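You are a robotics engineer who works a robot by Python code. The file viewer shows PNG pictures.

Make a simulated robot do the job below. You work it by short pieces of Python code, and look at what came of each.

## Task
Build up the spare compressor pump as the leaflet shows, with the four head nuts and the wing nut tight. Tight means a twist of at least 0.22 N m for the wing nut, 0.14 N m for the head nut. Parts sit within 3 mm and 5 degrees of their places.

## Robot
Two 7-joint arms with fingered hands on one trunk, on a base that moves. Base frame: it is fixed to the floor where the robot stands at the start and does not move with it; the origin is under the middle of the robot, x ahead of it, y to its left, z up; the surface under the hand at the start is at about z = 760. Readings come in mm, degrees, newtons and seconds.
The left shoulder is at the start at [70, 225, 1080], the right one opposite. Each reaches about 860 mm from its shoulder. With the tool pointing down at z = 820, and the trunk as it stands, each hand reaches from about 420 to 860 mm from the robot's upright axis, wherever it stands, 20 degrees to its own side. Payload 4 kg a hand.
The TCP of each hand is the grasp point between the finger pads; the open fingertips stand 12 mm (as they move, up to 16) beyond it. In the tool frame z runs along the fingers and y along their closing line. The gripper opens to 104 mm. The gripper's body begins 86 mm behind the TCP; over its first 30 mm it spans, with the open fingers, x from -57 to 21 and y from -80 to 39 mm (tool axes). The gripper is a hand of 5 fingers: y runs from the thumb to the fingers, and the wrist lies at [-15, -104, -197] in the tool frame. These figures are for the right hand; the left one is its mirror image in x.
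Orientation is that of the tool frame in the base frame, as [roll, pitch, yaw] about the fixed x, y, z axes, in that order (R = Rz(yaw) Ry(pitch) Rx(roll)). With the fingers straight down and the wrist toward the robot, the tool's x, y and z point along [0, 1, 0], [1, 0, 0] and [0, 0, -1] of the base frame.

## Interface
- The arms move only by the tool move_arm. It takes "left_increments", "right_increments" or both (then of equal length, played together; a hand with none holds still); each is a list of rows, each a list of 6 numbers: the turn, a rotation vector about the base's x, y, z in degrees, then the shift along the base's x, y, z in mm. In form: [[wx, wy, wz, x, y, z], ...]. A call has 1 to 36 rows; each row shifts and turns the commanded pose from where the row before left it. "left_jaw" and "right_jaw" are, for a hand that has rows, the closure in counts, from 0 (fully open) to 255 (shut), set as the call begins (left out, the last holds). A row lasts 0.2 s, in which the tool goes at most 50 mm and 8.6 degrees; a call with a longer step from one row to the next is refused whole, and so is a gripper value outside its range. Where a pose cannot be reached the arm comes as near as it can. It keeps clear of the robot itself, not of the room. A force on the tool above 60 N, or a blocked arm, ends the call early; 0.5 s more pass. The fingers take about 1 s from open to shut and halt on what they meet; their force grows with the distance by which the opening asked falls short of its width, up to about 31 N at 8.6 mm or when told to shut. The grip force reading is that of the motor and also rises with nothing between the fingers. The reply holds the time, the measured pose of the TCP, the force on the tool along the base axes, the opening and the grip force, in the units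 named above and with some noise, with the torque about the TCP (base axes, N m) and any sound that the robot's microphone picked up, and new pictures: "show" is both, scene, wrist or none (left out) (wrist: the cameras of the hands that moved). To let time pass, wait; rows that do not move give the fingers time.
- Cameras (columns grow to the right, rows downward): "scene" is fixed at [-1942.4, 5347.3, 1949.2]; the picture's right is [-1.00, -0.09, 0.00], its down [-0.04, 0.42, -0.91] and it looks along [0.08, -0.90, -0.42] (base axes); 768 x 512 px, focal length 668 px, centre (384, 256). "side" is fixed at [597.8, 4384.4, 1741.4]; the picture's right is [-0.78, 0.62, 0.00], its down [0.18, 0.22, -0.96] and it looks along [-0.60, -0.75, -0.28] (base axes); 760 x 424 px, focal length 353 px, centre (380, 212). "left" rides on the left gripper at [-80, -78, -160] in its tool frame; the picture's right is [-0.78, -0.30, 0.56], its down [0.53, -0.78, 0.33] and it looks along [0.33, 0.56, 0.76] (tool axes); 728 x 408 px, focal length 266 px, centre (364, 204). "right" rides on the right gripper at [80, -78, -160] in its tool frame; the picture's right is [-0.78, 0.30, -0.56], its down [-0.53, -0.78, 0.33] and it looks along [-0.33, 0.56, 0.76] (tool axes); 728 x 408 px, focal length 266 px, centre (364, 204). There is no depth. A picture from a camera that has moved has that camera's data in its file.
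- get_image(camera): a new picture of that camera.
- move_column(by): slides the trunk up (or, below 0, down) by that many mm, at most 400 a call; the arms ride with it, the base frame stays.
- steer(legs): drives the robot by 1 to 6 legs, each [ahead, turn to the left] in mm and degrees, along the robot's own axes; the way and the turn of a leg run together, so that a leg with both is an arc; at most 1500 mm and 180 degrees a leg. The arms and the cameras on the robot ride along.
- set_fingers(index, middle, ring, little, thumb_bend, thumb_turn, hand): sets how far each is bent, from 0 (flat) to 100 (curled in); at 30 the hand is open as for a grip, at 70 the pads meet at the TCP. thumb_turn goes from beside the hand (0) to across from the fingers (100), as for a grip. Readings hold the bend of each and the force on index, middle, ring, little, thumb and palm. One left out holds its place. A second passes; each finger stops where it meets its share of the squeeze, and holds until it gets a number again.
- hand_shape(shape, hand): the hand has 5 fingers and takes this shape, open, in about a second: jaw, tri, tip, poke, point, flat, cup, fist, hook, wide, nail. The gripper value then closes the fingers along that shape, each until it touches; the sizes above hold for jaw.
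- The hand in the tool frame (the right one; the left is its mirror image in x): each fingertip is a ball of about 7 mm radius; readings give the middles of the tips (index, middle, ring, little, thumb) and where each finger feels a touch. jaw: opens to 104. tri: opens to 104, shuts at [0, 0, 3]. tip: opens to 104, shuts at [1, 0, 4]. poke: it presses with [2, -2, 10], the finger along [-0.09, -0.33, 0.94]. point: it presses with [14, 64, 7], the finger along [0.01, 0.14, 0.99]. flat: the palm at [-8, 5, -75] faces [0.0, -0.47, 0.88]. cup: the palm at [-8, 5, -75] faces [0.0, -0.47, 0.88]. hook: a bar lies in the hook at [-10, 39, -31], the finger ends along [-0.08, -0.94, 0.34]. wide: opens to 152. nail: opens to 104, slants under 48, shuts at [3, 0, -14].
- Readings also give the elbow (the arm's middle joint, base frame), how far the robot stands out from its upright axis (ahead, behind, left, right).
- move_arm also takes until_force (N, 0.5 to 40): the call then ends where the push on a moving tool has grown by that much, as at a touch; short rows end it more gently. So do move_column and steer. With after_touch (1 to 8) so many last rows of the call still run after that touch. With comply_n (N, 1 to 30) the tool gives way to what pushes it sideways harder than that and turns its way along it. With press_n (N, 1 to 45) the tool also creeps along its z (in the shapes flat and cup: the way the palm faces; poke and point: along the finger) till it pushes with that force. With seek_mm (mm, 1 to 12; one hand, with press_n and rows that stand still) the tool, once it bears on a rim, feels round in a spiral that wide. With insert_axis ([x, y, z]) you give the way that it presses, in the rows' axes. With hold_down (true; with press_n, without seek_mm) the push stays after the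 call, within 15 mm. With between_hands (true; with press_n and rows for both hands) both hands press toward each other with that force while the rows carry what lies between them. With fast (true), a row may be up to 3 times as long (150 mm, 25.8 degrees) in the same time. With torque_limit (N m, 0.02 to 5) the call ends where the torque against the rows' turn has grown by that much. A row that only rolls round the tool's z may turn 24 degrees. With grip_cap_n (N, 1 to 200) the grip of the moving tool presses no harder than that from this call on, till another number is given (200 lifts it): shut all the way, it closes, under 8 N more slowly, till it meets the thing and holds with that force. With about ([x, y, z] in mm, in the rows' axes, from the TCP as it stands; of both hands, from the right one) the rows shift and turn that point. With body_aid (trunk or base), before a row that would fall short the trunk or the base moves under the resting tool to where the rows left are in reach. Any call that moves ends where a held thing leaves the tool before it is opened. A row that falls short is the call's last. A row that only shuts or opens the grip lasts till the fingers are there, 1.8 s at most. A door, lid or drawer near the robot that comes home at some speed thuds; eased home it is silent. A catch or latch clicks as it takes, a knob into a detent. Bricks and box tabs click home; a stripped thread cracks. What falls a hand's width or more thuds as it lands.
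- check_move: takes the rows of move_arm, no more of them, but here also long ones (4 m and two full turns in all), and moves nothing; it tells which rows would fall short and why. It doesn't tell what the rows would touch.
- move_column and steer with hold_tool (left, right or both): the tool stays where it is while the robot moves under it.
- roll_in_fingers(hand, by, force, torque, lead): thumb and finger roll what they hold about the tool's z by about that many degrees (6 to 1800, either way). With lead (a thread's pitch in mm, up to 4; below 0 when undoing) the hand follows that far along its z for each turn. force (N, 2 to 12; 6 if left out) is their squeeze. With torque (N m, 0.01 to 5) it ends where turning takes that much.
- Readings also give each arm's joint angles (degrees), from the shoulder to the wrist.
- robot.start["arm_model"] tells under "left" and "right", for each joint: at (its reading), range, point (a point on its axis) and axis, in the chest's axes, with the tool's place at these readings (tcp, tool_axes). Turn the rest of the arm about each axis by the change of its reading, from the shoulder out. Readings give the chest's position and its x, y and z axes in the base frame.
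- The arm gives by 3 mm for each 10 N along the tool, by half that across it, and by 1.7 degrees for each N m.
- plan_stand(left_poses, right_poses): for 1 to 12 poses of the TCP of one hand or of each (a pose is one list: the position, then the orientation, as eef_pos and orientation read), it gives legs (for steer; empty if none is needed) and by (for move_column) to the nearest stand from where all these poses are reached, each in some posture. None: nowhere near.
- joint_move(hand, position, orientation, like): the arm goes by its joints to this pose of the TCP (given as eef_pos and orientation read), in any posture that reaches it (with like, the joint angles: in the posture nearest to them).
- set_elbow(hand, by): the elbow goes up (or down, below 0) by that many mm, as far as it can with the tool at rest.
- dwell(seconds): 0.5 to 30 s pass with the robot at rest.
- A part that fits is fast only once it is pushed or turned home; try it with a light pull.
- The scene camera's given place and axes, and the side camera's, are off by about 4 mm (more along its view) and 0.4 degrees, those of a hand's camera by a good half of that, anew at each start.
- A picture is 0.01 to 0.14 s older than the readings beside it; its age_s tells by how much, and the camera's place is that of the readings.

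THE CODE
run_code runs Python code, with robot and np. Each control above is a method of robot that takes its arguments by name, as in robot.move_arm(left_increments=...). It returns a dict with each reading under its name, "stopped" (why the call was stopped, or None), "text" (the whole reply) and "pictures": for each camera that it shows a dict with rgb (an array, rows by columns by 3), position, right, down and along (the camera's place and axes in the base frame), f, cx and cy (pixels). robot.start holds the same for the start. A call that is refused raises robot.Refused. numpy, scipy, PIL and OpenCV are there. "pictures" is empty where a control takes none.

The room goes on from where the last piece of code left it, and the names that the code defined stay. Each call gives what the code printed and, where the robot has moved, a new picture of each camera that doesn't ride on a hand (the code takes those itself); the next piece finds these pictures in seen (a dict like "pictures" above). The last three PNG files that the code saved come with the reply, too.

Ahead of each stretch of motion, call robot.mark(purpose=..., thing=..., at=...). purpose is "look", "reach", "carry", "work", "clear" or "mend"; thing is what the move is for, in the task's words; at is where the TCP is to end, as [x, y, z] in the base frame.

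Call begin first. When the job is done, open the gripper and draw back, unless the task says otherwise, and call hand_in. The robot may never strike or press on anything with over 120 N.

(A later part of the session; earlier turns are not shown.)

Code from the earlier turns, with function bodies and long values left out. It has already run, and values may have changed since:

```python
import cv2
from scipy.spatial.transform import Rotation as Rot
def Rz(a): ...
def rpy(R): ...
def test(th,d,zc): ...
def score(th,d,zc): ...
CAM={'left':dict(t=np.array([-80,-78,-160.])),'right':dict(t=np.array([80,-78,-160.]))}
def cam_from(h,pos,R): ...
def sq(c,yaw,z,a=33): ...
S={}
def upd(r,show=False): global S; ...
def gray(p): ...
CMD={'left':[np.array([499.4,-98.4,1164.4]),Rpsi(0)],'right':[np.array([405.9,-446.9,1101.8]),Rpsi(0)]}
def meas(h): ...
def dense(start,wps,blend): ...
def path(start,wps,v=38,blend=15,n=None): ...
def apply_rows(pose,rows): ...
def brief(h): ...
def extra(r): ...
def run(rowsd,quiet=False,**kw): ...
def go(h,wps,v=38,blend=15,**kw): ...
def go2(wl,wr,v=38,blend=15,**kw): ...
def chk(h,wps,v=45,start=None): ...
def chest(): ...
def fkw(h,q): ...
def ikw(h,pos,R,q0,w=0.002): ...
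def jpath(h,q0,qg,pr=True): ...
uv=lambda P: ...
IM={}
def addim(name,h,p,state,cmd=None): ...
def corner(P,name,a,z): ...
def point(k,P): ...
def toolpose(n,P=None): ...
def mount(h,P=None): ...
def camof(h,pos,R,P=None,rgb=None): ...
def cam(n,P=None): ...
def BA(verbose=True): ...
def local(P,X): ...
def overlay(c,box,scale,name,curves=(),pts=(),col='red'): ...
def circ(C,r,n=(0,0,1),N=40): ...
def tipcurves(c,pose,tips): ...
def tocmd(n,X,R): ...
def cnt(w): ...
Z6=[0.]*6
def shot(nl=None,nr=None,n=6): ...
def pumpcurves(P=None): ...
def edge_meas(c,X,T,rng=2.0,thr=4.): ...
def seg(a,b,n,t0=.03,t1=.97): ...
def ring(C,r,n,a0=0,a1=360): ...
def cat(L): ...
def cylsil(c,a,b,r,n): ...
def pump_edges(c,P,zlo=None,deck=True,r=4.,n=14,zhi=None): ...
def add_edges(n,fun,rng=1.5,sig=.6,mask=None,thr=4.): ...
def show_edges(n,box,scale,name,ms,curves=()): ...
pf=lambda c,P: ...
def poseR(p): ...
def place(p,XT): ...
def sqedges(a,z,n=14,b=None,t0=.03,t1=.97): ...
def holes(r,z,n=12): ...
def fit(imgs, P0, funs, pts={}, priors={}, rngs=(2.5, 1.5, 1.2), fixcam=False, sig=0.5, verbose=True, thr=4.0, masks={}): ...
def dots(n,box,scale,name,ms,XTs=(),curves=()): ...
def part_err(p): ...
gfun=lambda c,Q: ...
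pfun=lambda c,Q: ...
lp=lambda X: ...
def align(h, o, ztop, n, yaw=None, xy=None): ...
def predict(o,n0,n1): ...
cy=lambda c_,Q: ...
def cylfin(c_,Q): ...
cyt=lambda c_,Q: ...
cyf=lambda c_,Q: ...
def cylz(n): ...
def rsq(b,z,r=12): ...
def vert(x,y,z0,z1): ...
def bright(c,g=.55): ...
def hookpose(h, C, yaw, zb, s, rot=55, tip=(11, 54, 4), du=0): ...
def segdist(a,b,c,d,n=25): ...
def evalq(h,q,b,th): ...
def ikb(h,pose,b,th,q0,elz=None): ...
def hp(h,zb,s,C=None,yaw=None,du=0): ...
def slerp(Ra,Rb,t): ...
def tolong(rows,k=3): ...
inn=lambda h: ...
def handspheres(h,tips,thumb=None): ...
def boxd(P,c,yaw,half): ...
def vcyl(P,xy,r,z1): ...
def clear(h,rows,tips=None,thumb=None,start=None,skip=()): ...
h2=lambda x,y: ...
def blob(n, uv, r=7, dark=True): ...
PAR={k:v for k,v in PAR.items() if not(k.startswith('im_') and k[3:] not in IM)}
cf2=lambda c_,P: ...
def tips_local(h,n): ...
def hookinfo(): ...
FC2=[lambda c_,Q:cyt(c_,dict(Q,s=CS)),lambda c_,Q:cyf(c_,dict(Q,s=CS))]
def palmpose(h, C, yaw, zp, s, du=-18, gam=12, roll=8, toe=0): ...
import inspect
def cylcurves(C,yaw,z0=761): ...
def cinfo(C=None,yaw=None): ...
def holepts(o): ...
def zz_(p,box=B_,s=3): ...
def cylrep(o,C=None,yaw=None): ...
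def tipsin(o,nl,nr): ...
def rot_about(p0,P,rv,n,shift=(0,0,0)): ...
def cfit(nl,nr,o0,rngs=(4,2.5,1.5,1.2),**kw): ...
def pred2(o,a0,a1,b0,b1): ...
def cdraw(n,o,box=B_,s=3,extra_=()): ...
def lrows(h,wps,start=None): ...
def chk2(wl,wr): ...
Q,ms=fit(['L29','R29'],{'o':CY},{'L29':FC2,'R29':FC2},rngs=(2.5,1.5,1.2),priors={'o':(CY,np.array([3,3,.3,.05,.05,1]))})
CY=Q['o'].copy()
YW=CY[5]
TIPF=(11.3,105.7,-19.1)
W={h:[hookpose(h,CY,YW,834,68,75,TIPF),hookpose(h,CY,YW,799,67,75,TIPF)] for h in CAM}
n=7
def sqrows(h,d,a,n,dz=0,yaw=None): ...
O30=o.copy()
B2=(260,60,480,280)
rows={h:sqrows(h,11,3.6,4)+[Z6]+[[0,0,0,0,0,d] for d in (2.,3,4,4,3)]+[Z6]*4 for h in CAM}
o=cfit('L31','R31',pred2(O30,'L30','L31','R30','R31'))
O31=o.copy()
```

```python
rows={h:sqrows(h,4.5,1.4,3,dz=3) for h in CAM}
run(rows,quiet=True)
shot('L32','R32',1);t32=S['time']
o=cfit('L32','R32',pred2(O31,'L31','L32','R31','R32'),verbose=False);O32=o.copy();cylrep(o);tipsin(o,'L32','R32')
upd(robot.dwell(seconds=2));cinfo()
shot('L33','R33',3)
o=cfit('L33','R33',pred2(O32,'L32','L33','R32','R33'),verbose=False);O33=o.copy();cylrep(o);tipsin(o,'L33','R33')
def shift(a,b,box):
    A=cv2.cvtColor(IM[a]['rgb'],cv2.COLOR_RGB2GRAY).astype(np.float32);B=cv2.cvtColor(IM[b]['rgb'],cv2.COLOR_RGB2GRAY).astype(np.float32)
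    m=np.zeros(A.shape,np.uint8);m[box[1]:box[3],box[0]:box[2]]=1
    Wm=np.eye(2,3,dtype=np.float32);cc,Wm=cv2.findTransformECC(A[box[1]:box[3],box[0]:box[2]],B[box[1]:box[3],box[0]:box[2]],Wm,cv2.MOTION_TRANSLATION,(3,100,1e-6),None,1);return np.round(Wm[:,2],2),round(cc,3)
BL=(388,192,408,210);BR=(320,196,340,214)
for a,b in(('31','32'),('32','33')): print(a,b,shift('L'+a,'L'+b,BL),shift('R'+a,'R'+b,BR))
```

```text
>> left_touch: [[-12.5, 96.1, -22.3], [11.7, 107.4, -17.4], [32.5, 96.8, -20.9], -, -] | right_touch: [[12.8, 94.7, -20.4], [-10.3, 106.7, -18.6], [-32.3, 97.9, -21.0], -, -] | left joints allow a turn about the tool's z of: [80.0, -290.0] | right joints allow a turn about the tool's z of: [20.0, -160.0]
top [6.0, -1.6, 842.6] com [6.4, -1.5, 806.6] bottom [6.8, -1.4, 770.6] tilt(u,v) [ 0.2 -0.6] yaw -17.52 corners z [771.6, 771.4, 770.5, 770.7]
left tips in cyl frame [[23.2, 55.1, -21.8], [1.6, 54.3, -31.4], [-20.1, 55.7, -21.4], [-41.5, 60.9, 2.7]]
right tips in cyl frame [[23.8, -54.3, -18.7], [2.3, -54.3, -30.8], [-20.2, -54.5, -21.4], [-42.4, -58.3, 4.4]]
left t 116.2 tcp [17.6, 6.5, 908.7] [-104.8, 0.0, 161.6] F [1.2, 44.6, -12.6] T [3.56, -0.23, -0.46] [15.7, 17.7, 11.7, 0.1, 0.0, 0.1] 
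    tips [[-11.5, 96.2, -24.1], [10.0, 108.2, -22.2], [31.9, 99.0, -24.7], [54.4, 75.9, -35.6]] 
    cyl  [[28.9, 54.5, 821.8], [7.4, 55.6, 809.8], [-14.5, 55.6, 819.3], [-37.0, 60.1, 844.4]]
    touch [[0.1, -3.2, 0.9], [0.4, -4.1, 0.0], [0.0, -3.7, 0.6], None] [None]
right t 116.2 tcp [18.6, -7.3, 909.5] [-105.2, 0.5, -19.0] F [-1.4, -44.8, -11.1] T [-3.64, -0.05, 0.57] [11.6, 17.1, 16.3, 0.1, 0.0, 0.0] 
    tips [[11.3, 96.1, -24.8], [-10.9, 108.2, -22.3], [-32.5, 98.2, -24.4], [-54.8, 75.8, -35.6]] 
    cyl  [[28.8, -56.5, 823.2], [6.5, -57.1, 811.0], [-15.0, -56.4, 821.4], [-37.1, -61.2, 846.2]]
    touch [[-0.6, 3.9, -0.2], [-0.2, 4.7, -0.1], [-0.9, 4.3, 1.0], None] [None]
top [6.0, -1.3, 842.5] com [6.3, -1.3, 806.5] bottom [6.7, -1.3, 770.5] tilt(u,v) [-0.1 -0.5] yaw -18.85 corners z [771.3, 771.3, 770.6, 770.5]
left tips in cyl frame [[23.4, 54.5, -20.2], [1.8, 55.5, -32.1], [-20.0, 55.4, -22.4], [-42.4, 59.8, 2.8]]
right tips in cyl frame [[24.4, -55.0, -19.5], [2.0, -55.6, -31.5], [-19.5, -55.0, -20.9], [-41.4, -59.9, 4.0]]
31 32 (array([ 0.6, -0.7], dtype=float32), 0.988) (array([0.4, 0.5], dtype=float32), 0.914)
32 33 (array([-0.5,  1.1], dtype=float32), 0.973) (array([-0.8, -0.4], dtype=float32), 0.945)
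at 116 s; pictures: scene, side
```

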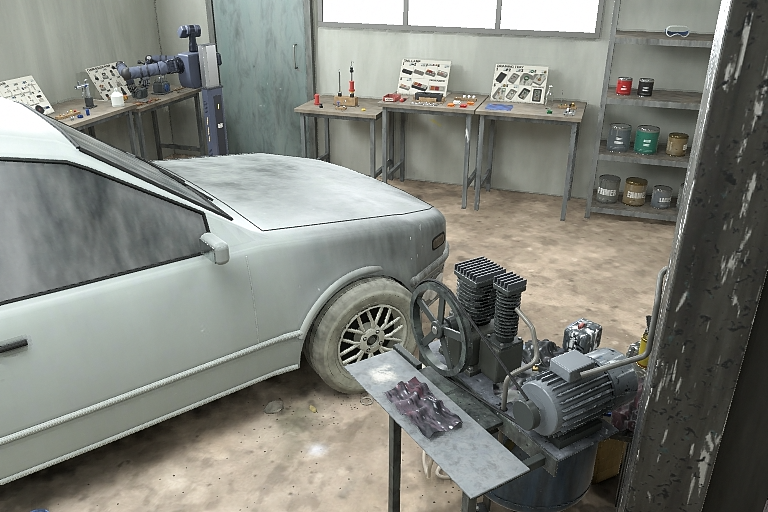

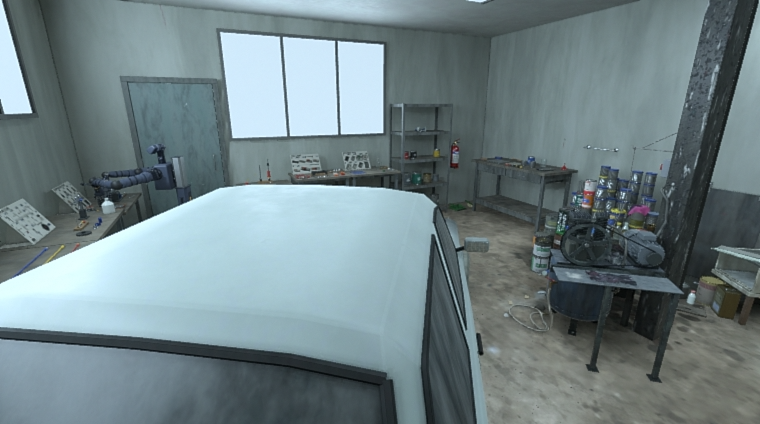

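```python
def col(by,**kw):
    z0=S['chest position'][2];r=upd(robot.move_column(by=float(by),**kw))
    for h in CAM: CMD[h][0]=CMD[h][0]+[0,0,by if not r.get('stopped') else S['chest position'][2]-z0]
    return r
def finfo(yaw=None):
    Ry_=Rz(YW if yaw is None else yaw)
    for h in CAM: print(h,'t',S['time'],S[h+'_eef_pos'],S[h+'_orientation'],'F',np.round(np.array(S.get(h+'_mean force',S[h+'_contact_force']))@Ry_,1).tolist(),'T',np.round(np.array(S[h+'_torque'])@Ry_,2).tolist(),S[h+'_finger forces'][:4],'chest',S['chest position'][2])
robot.mark(purpose='carry',thing='cylinder',at=[float(x) for x in np.array(S['right_eef_pos'])+[0,0,222]])
r=col(10);finfo()
r=run({'left':[Z6]*2,'right':[Z6]*2},quiet=True);finfo()
```

```text
left t 117.1 [645.2, -144.4, 919.4] [-105.0, 0.0, 161.5] F [1.5, 45.3, -13.1] T [3.65, -0.25, -0.49] [15.9, 17.6, 12.4, 0.1] chest 1088.7
right t 117.1 [642.1, -158.4, 920.1] [-105.3, 0.5, -18.9] F [-1.6, -46.3, -12.0] T [-3.7, -0.07, 0.61] [10.3, 18.8, 16.6, 0.1] chest 1088.7
  >> left_mean force: [16.05, 42.82, -12.14] | left_touch: [[-12.1, 94.3, -20.7], [11.1, 106.7, -18.0], [32.3, 96.4, -20.1], -, -] | right_mean force: [-16.41, -43.1, -11.28] | right_touch: [[11.9, 93.9, -19.4], [-11.5, 105.8, -16.9], [-33.6, 95.5, -20.3], -, -] | left joints allow a turn about the tool's z of: [80.0, -290.0] | right joints allow a turn about the tool's z of: [20.0, -160.0]
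left t 117.9 [644.6, -145.1, 920.1] [-104.9, 0.1, 161.5] F [1.5, 45.7, -12.1] T [3.7, -0.27, -0.49] [16.2, 17.7, 12.2, 0.1] chest 1089.0
right t 117.9 [640.3, -157.6, 921.3] [-105.3, 0.5, -19.1] F [-1.8, -46.1, -11.3] T [-3.75, 0.02, 0.56] [10.3, 19.5, 16.5, 0.1] chest 1089.0
at 118 s; pictures: scene, side
```

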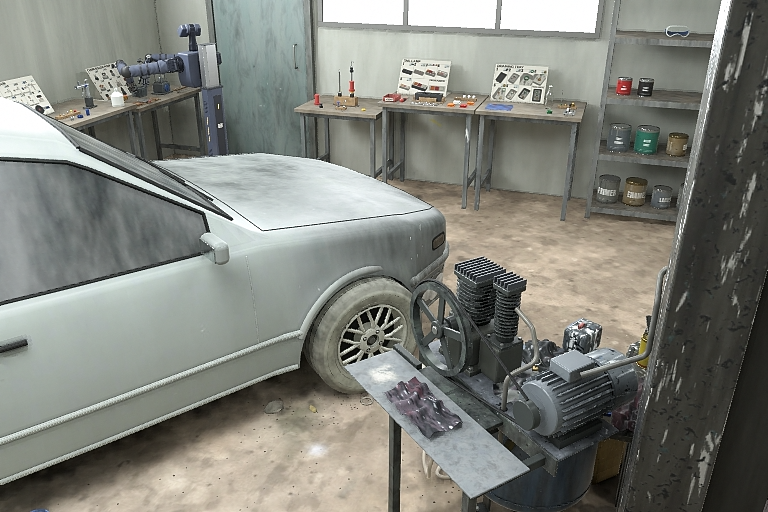

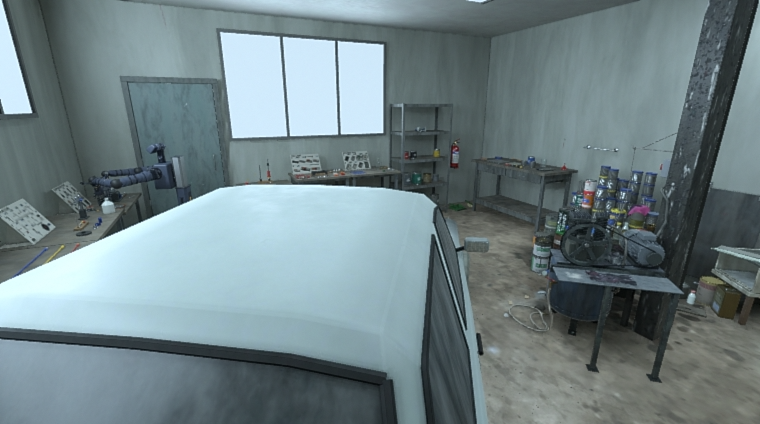

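```python
r=col(218);finfo()
shot('L34','R34',2)
o=cfit('L34','R34',pred2(O33,'L33','L34','R33','R34'));O34=o.copy();cylrep(o);tipsin(o,'L34','R34')
def rigid(C0,C1,rv,n,ease=True):
    # rows for both hands that carry point C0 to C1 and turn by the rotation vector rv (degrees) about it
    w=np.minimum(1,np.minimum((np.arange(n)+.5)/3.5,(n-np.arange(n)-.5)/3.5)) if ease else np.ones(n);t=np.r_[0,np.cumsum(w)]/w.sum();out={}
    C0=np.array(C0,float);C1=np.array(C1,float);rv=np.array(rv,float)
    for h in CAM:
        P=[C0+(C1-C0)*s+Rot.from_rotvec(rv*s,degrees=True).as_matrix()@(CMD[h][0]-C0) for s in t]
        out[h]=[[float(x) for x in np.r_[rv*(t[i+1]-t[i]),P[i+1]-P[i]]] for i in range(n)]
    return out
PP=PAR['pump']
rows=rigid(o[:3],[PP[0],PP[1],o[2]],[0,0,PP[2]-o[5]],20)
print(robot.check_move(left_increments=rows['left'],right_increments=rows['right'])['text'])
for h in CAM: print(h,CMD[h][0],rpy(CMD[h][1]),S[h+'_joint angles'],ikw(h,*apply_rows(meas(h),rows[h]),S[h+'_joint angles']))
for n in('L34','R34'): cdraw(n,o,(0,0,728,408),2,[(x,'yellow') for x in pumpcurves(PAR['pump'])] if len(inspect.signature(pumpcurves).parameters)>=1 else ())
```

```text
left t 121.5 [644.7, -145.3, 1136.0] [-104.8, 0.0, 161.6] F [1.8, 46.8, -12.5] T [3.68, -0.26, -0.53] [15.1, 17.9, 12.9, 0.1] chest 1305.9
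right t 121.5 [642.9, -158.8, 1138.3] [-105.2, 0.5, -19.0] F [-2.4, -45.2, -10.7] T [-3.67, -0.06, 0.62] [10.3, 17.5, 18.1, 0.1] chest 1305.9
o [632.15, -147.55, 1070.25, -0.39, 0.2, -18.28] +- [0.74, 0.8, 0.66, 0.25, 0.25, 0.16]
im_L34 [0.07, 0.27, 0.11, -0.0, 0.0, 0.03] +- [0.73, 0.82, 0.61, 0.12, 0.12, 0.12]
im_R34 [-0.07, -0.27, -0.11, -0.0, -0.0, -0.03] +- [0.73, 0.82, 0.61, 0.12, 0.12, 0.12]
med res px 0.14
top [7.5, -0.1, 1070.3] com [7.5, -0.4, 1034.3] bottom [7.5, -0.6, 998.3] tilt(u,v) [-0.4  0.1] yaw -18.28 corners z [998.3, 998.9, 999.0, 998.4]
left tips in cyl frame [[24.1, 55.4, -20.6], [1.3, 55.6, -32.3], [-20.2, 54.6, -21.7], [-42.3, 60.2, 2.7]]
right tips in cyl frame [[25.0, -54.8, -19.6], [1.9, -54.6, -31.8], [-19.9, -55.1, -20.8], [-41.8, -60.2, 3.6]]
every row is in reach
left fingertips at the last pose, as now bent (base frame): [[564.0, -402.0, 1060.0], [541.0, -398.0, 1048.0], [521.0, -392.0, 1058.0], [501.0, -377.0, 1082.0], [596.0, -393.0, 1103.0]]
right fingertips at the last pose, as now bent (base frame): [[557.0, -424.0, 1062.0], [535.0, -417.0, 1049.0], [513.0, -414.0, 1060.0], [489.0, -417.0, 1084.0], [580.0, -449.0, 1103.0]]
left [ 628.3 -170.8 1153.2] [-96.7   0.  161.4] [79.5, 54.7, -77.3, 85.8, -66.9, 68.7, -53.0] (array([ 83.1,  16.8, -81.1,  69.5, -83.2,  58.9, -25.8]), np.float64(0.0007130395684960529), np.float64(39.75322241529892))
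right [ 643.2 -126.6 1153.2] [-96.7   0.  -18.6] [84.9, 0.0, -81.6, 48.5, 112.0, -71.1, 122.5] (array([ 84.7,  20.4, -76.6,  36.8, 115.7, -92.5,  91.9]), np.float64(0.012272437472534604), np.float64(22.46060476142587))
at 122 s; pictures: scene, side, L34.png, R34.png
```

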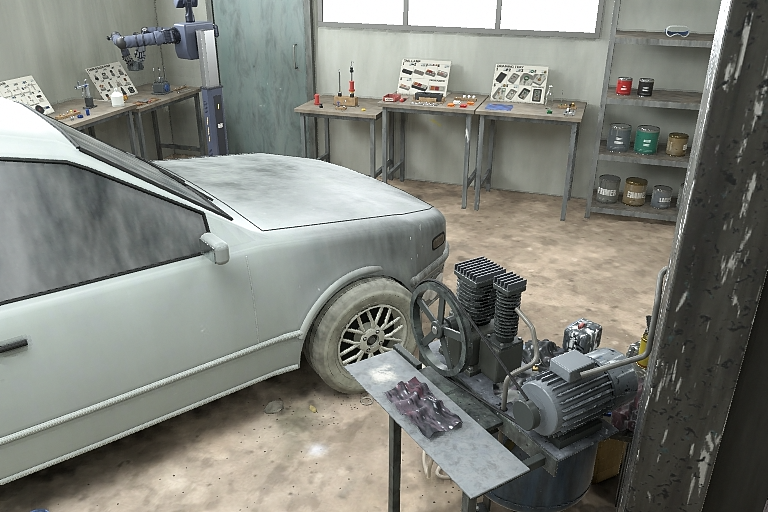

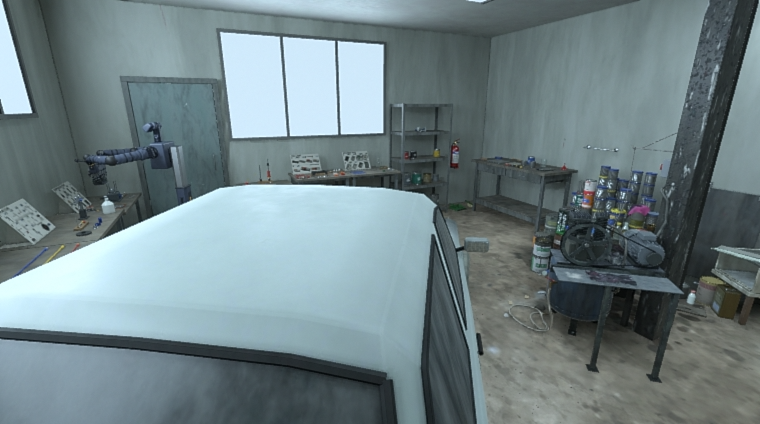

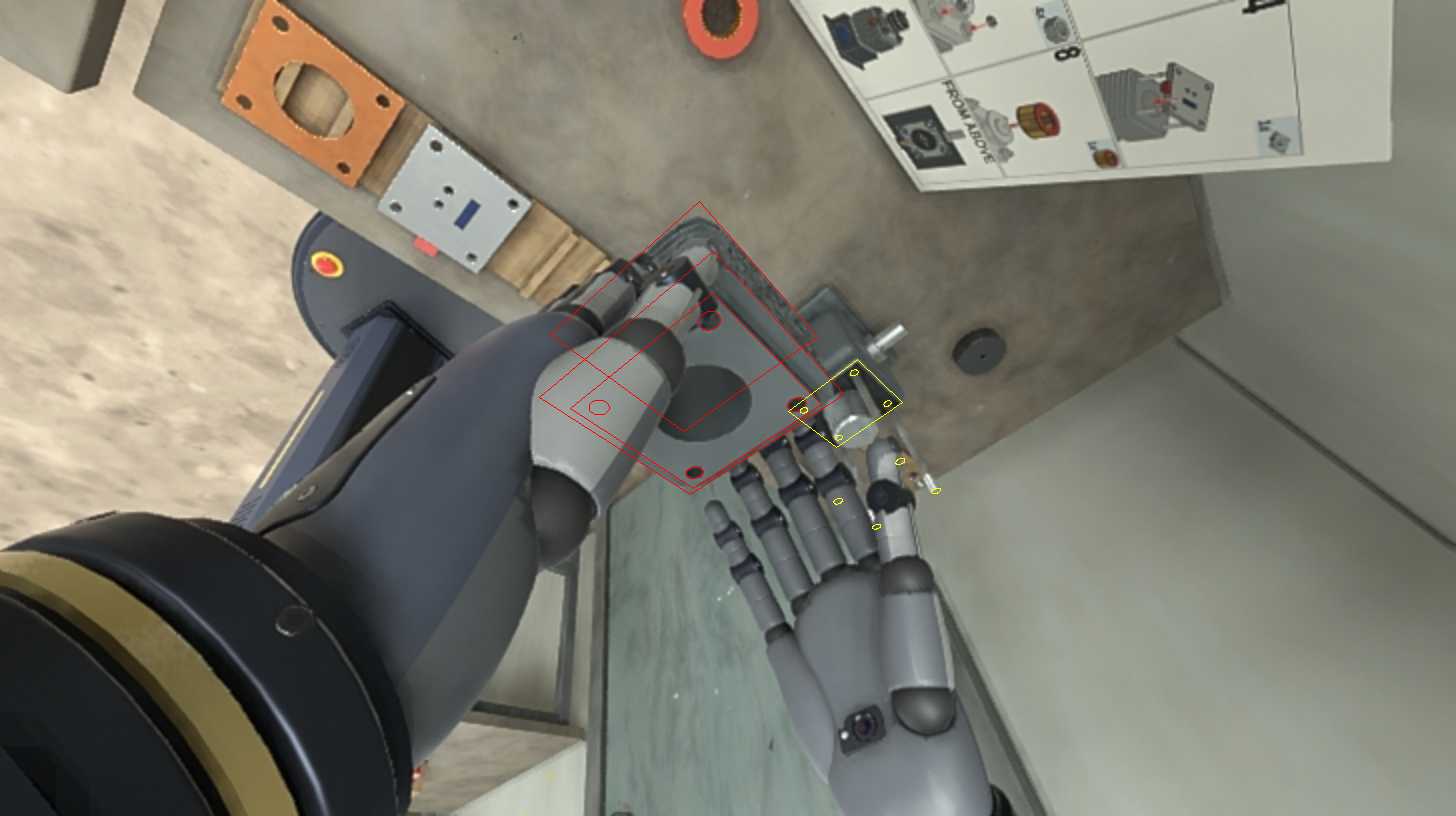

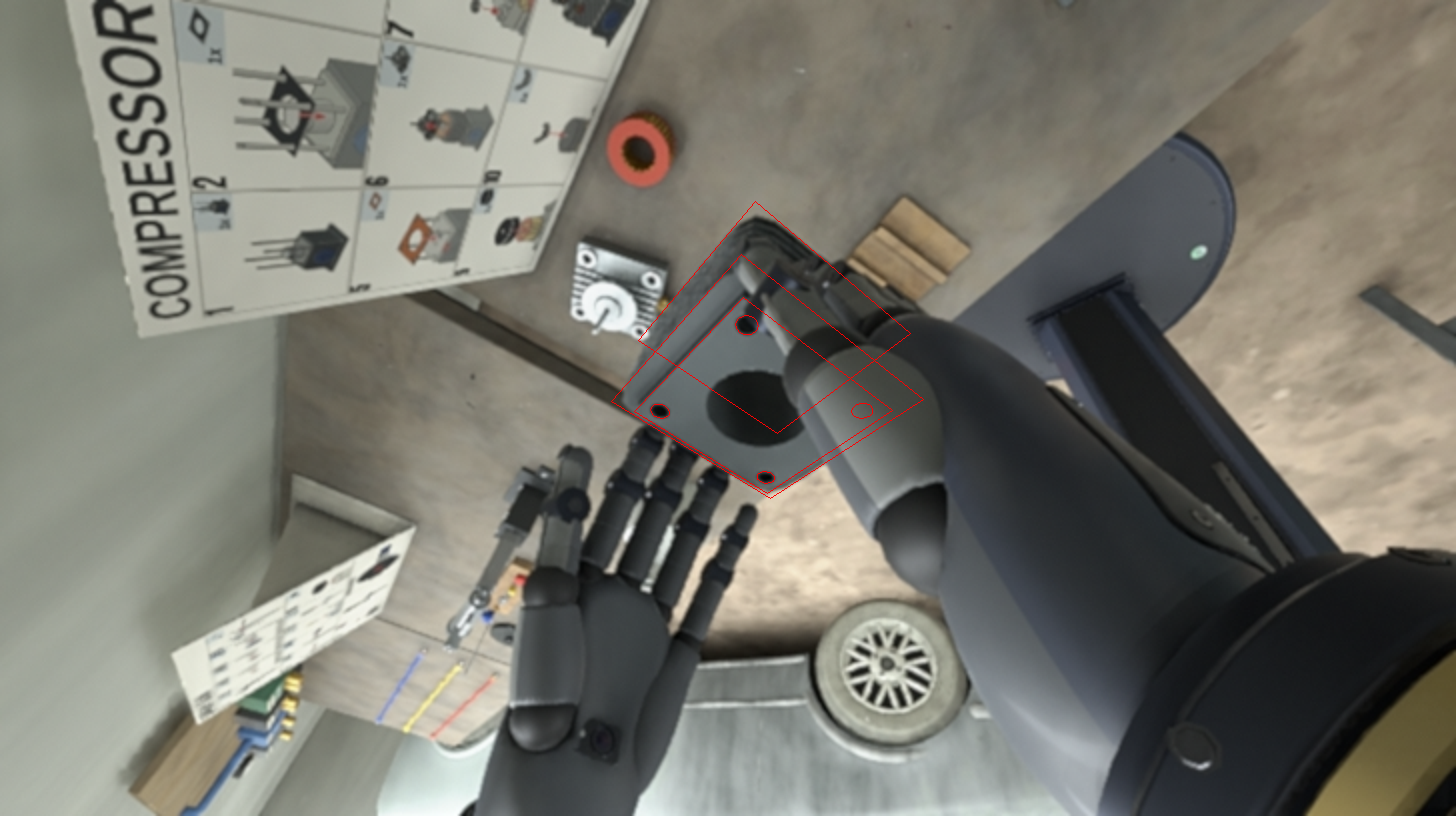

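```python
C0=o[:3].copy();C1=np.array([PP[0],PP[1],o[2]]);dy=PP[2]-o[5];f1=.45
rows=rigid(C0,C0+(C1-C0)*f1,[0,0,dy*f1],12)
for h in CAM: rows[h]+= [Z6]*2
robot.mark(purpose='carry',thing='cylinder',at=[float(x) for x in apply_rows(meas('right'),rigid(C0,C1,[0,0,dy],5)['right'])[0]])
run(rows,quiet=True);finfo(o[5]+dy*f1)
shot('L35','R35',2)
o=cfit('L35','R35',pred2(O34,'L34','L35','R34','R35'));O35=o.copy();print('aim',C0+(C1-C0)*f1);cylrep(o,PP,PP[2]);tipsin(o,'L35','R35')
for h in CAM: print(S[h+'_joint angles'])
for n in('L35','R35'): cdraw(n,o,(200,0,540,300),4,[(x,'yellow') for x in pumpcurves(PAR['pump'])])
```

```text
>> left_mean force: [15.35, 43.19, -13.72] | left_touch: [[-11.7, 93.2, -19.9], [11.2, 106.5, -17.2], [33.1, 96.3, -21.4], -, -] | right_mean force: [-15.42, -42.92, -10.11] | right_touch: [[12.2, 95.9, -20.8], [-9.8, 106.9, -17.2], [-31.9, 97.2, -19.9], -, -] | left joints allow a turn about the tool's z of: [240.0, -360.0] | right joints allow a turn about the tool's z of: [20.0, -160.0]
left t 124.8 [606.4, -264.0, 1135.7] [-104.8, 0.2, 163.2] F [2.7, 45.8, -13.7] T [3.62, -0.24, -0.57] [14.8, 16.8, 14.8, 0.1] chest 1309.3
right t 124.8 [599.5, -276.8, 1140.9] [-104.7, 0.5, -17.4] F [-2.9, -45.5, -10.1] T [-3.79, -0.03, 0.49] [12.8, 18.0, 14.7, 0.1] chest 1309.3
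o [591.62, -266.82, 1071.72, -1.52, 0.06, -18.87] +- [0.75, 0.77, 0.64, 0.24, 0.25, 0.15]
im_L35 [-0.18, -0.11, 0.02, 0.01, -0.03, 0.01] +- [0.75, 0.79, 0.6, 0.12, 0.12, 0.11]
im_R35 [0.18, 0.11, -0.02, -0.01, 0.03, -0.01] +- [0.75, 0.79, 0.6, 0.12, 0.12, 0.11]
med res px 0.12
aim [ 592.9 -265.8 1070.3]
top [11.6, 150.5, 1071.7] com [11.8, 149.5, 1035.7] bottom [12.0, 148.6, 999.7] tilt(u,v) [-1.5 -0.3] yaw -18.87 corners z [999.4, 1001.5, 1000.9, 998.8]
left tips in cyl frame [[24.3, 55.5, -20.2], [2.0, 55.3, -31.4], [-21.3, 55.1, -22.5], [-42.4, 58.4, 2.3]]
right tips in cyl frame [[24.9, -54.6, -19.5], [1.6, -54.3, -31.2], [-20.0, -55.0, -20.5], [-41.9, -61.9, 4.4]]
[81.8, 39.7, -81.0, 83.9, -74.2, 61.5, -38.6]
[83.1, 14.4, -77.9, 53.7, 113.3, -78.2, 113.4]
at 125 s; pictures: scene, side, L35.png, R35.png
```

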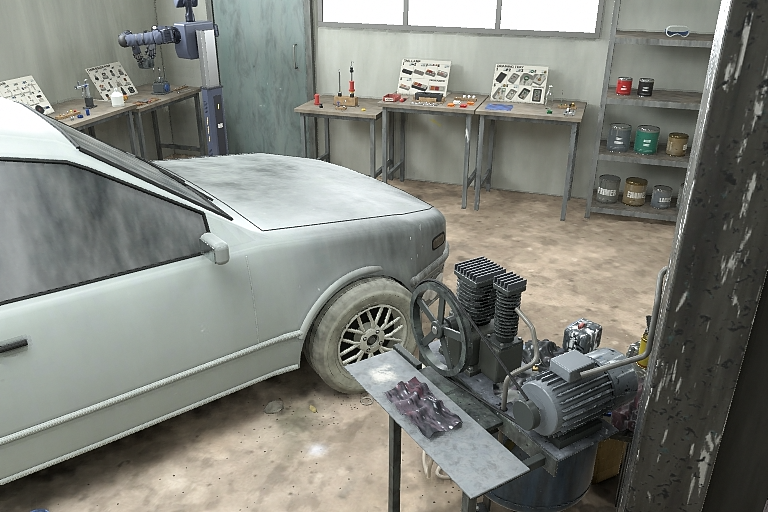

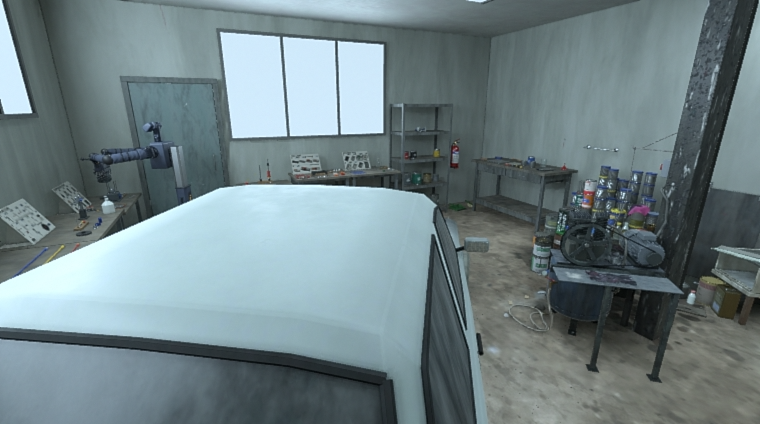

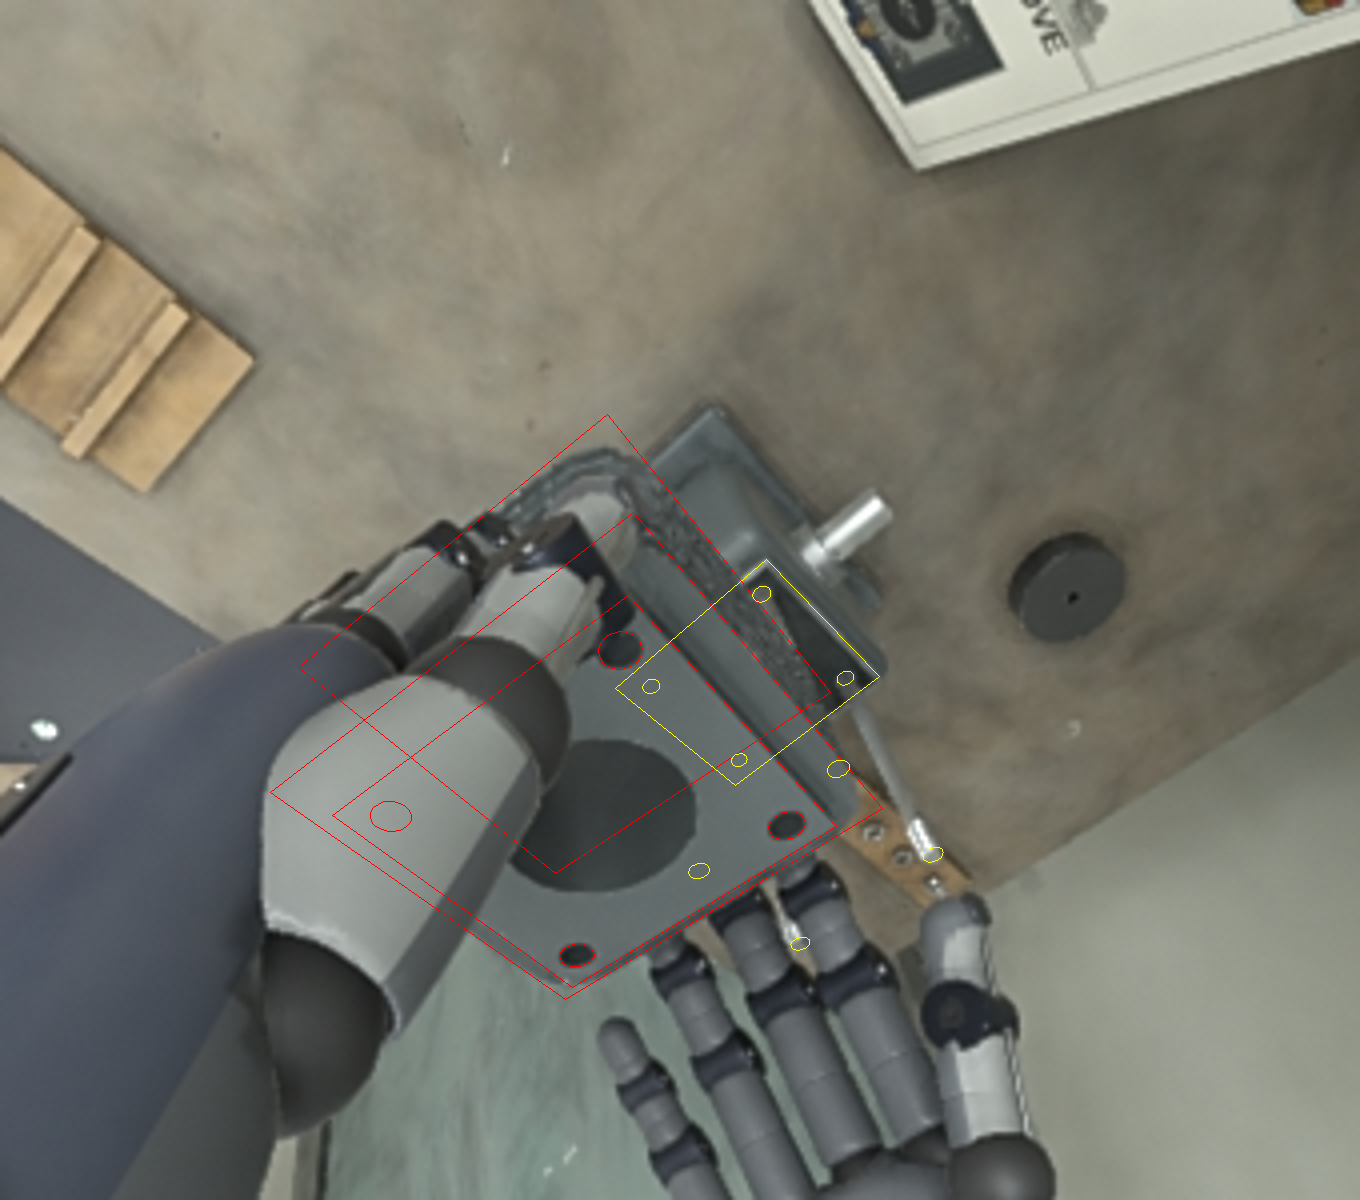

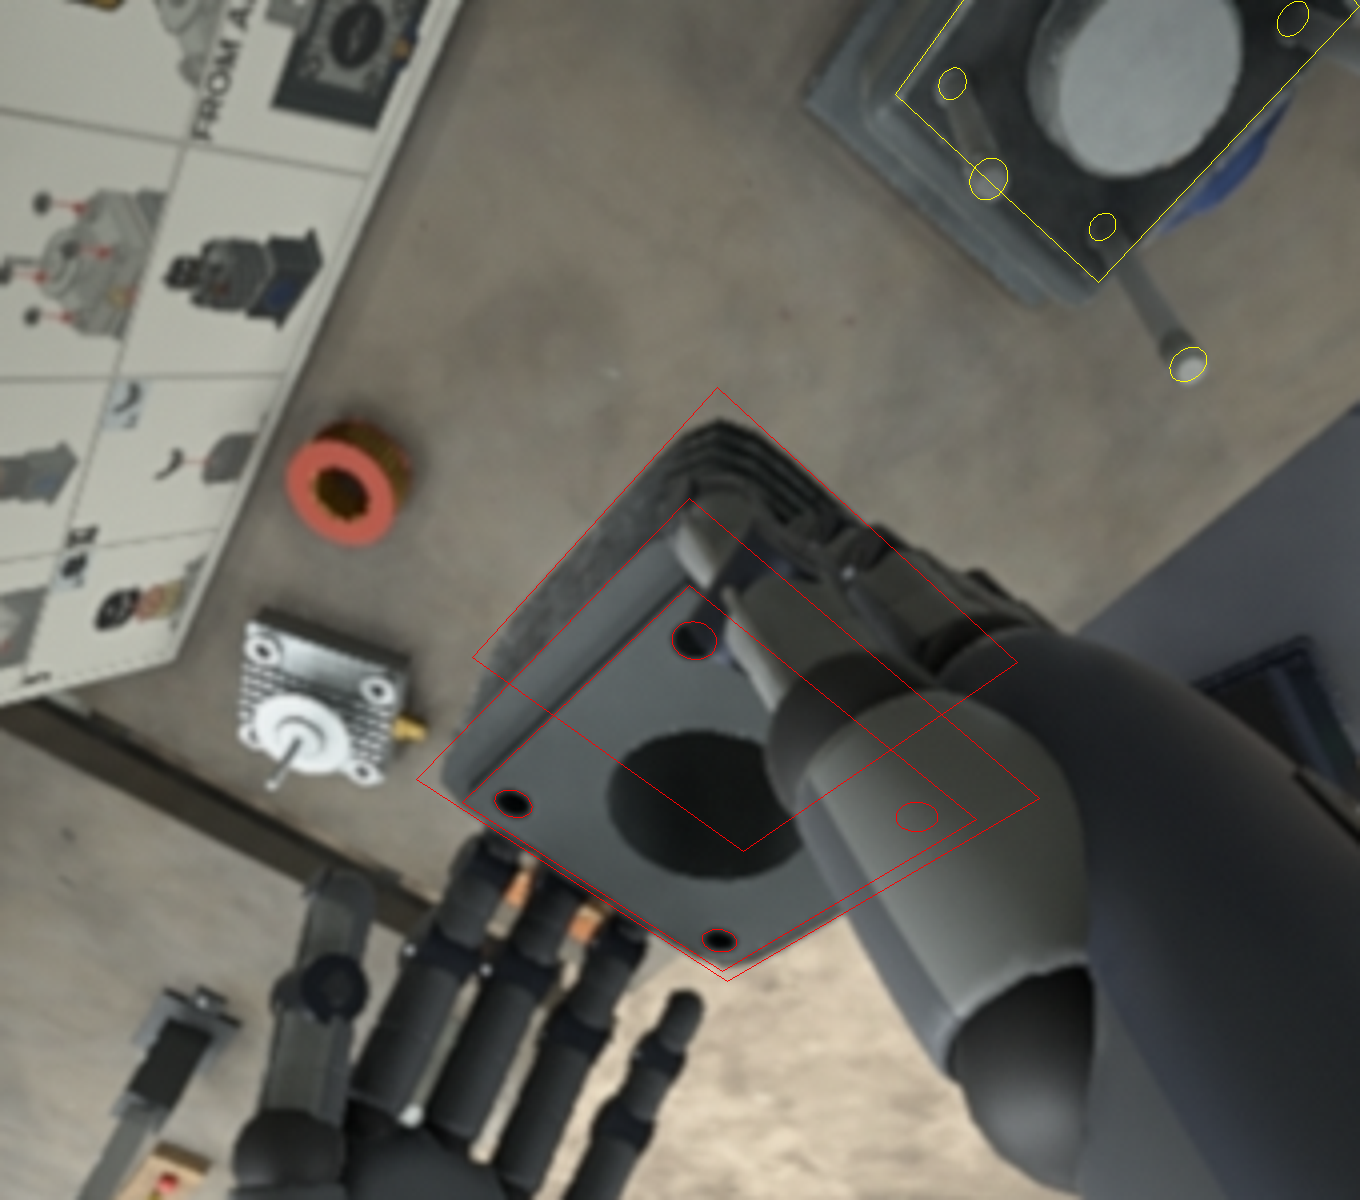

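```python
def adddiff(rows,du,dz,yaw):
    # left goes by (-du,+dz), right by (+du,-dz): yaws (+) and rolls (+) the cylinder between the hands
    n=len(rows['left'])
    for h,sg in(('left',1),('right',-1)):
        d=Rz(yaw)@[-sg*du,0,sg*dz]/n
        rows[h]=[[*r_[:3],*map(float,np.array(r_[3:])+d)] for r_ in rows[h]]
    return rows
rows=adddiff(rigid(o[:3],[PP[0],PP[1],1069.5],[0,0,4.8],14),2.2,2.0,-15)
print(robot.check_move(left_increments=rows['left'],right_increments=rows['right'])['text'].split('\n')[0])
for h in CAM: rows[h]+= [Z6]*3
run(rows,quiet=True);finfo(PP[2])
shot('L36','R36',4)
o=cfit('L36','R36',pred2(O35,'L35','L36','R35','R36'));O36=o.copy();cylrep(o,PP,PP[2]);tipsin(o,'L36','R36')
for h in CAM: print(S[h+'_joint angles'])
for n in('L36','R36'): cdraw(n,o,(240,0,500,260),5,[(x,'yellow') for x in pumpcurves(PAR['pump'])])
```

```text
every row is in reach
  >> left_mean force: [10.56, 45.36, -12.68] | left_touch: [[-11.1, 94.8, -19.9], [11.3, 107.9, -17.5], [33.8, 97.0, -22.2], -, -] | right_mean force: [-10.9, -45.68, -11.17] | right_touch: [[12.2, 96.1, -22.1], [-11.1, 107.0, -17.8], [-32.7, 95.9, -20.3], -, -] | left joints allow a turn about the tool's z of: [60.0, -70.0] | right joints allow a turn about the tool's z of: [10.0, -140.0]
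left t 128.7 [557.6, -409.4, 1133.9] [-105.5, 0.2, 168.0] F [-0.4, 46.6, -12.7] T [3.69, -0.12, -0.74] [10.6, 16.5, 19.3, 0.0] chest 1308.4
right t 128.7 [551.8, -419.8, 1136.0] [-104.9, 0.7, -12.8] F [0.1, -47.0, -11.2] T [-3.79, -0.17, 0.51] [14.6, 18.1, 13.9, 0.0] chest 1308.4
o [542.73, -412.18, 1067.71, -0.53, 0.16, -15.23] +- [0.81, 0.78, 0.64, 0.25, 0.24, 0.15]
im_L36 [0.37, 0.18, 0.05, -0.0, 0.01, -0.01] +- [0.8, 0.8, 0.6, 0.12, 0.12, 0.11]
im_R36 [-0.37, -0.18, -0.05, 0.0, -0.01, 0.01] +- [0.8, 0.8, 0.6, 0.12, 0.12, 0.11]
med res px 0.13
top [-1.7, -2.3, 1067.7] com [-1.7, -2.6, 1031.7] bottom [-1.7, -3.0, 995.7] tilt(u,v) [-0.6  0. ] yaw -15.23 corners z [995.7, 996.5, 996.5, 995.7]
left tips in cyl frame [[24.7, 55.7, -18.5], [1.6, 55.0, -31.3], [-19.9, 54.4, -20.2], [-42.3, 57.4, 3.5]]
right tips in cyl frame [[23.6, -55.8, -20.3], [1.6, -54.6, -31.8], [-20.7, -54.2, -20.3], [-41.9, -62.2, 3.8]]
[85.2, 17.1, -85.5, 70.8, -82.0, 56.0, -22.9]
[84.1, 19.7, -76.1, 35.7, 115.1, -93.5, 90.2]
at 129 s; pictures: scene, side, L36.png, R36.png
```

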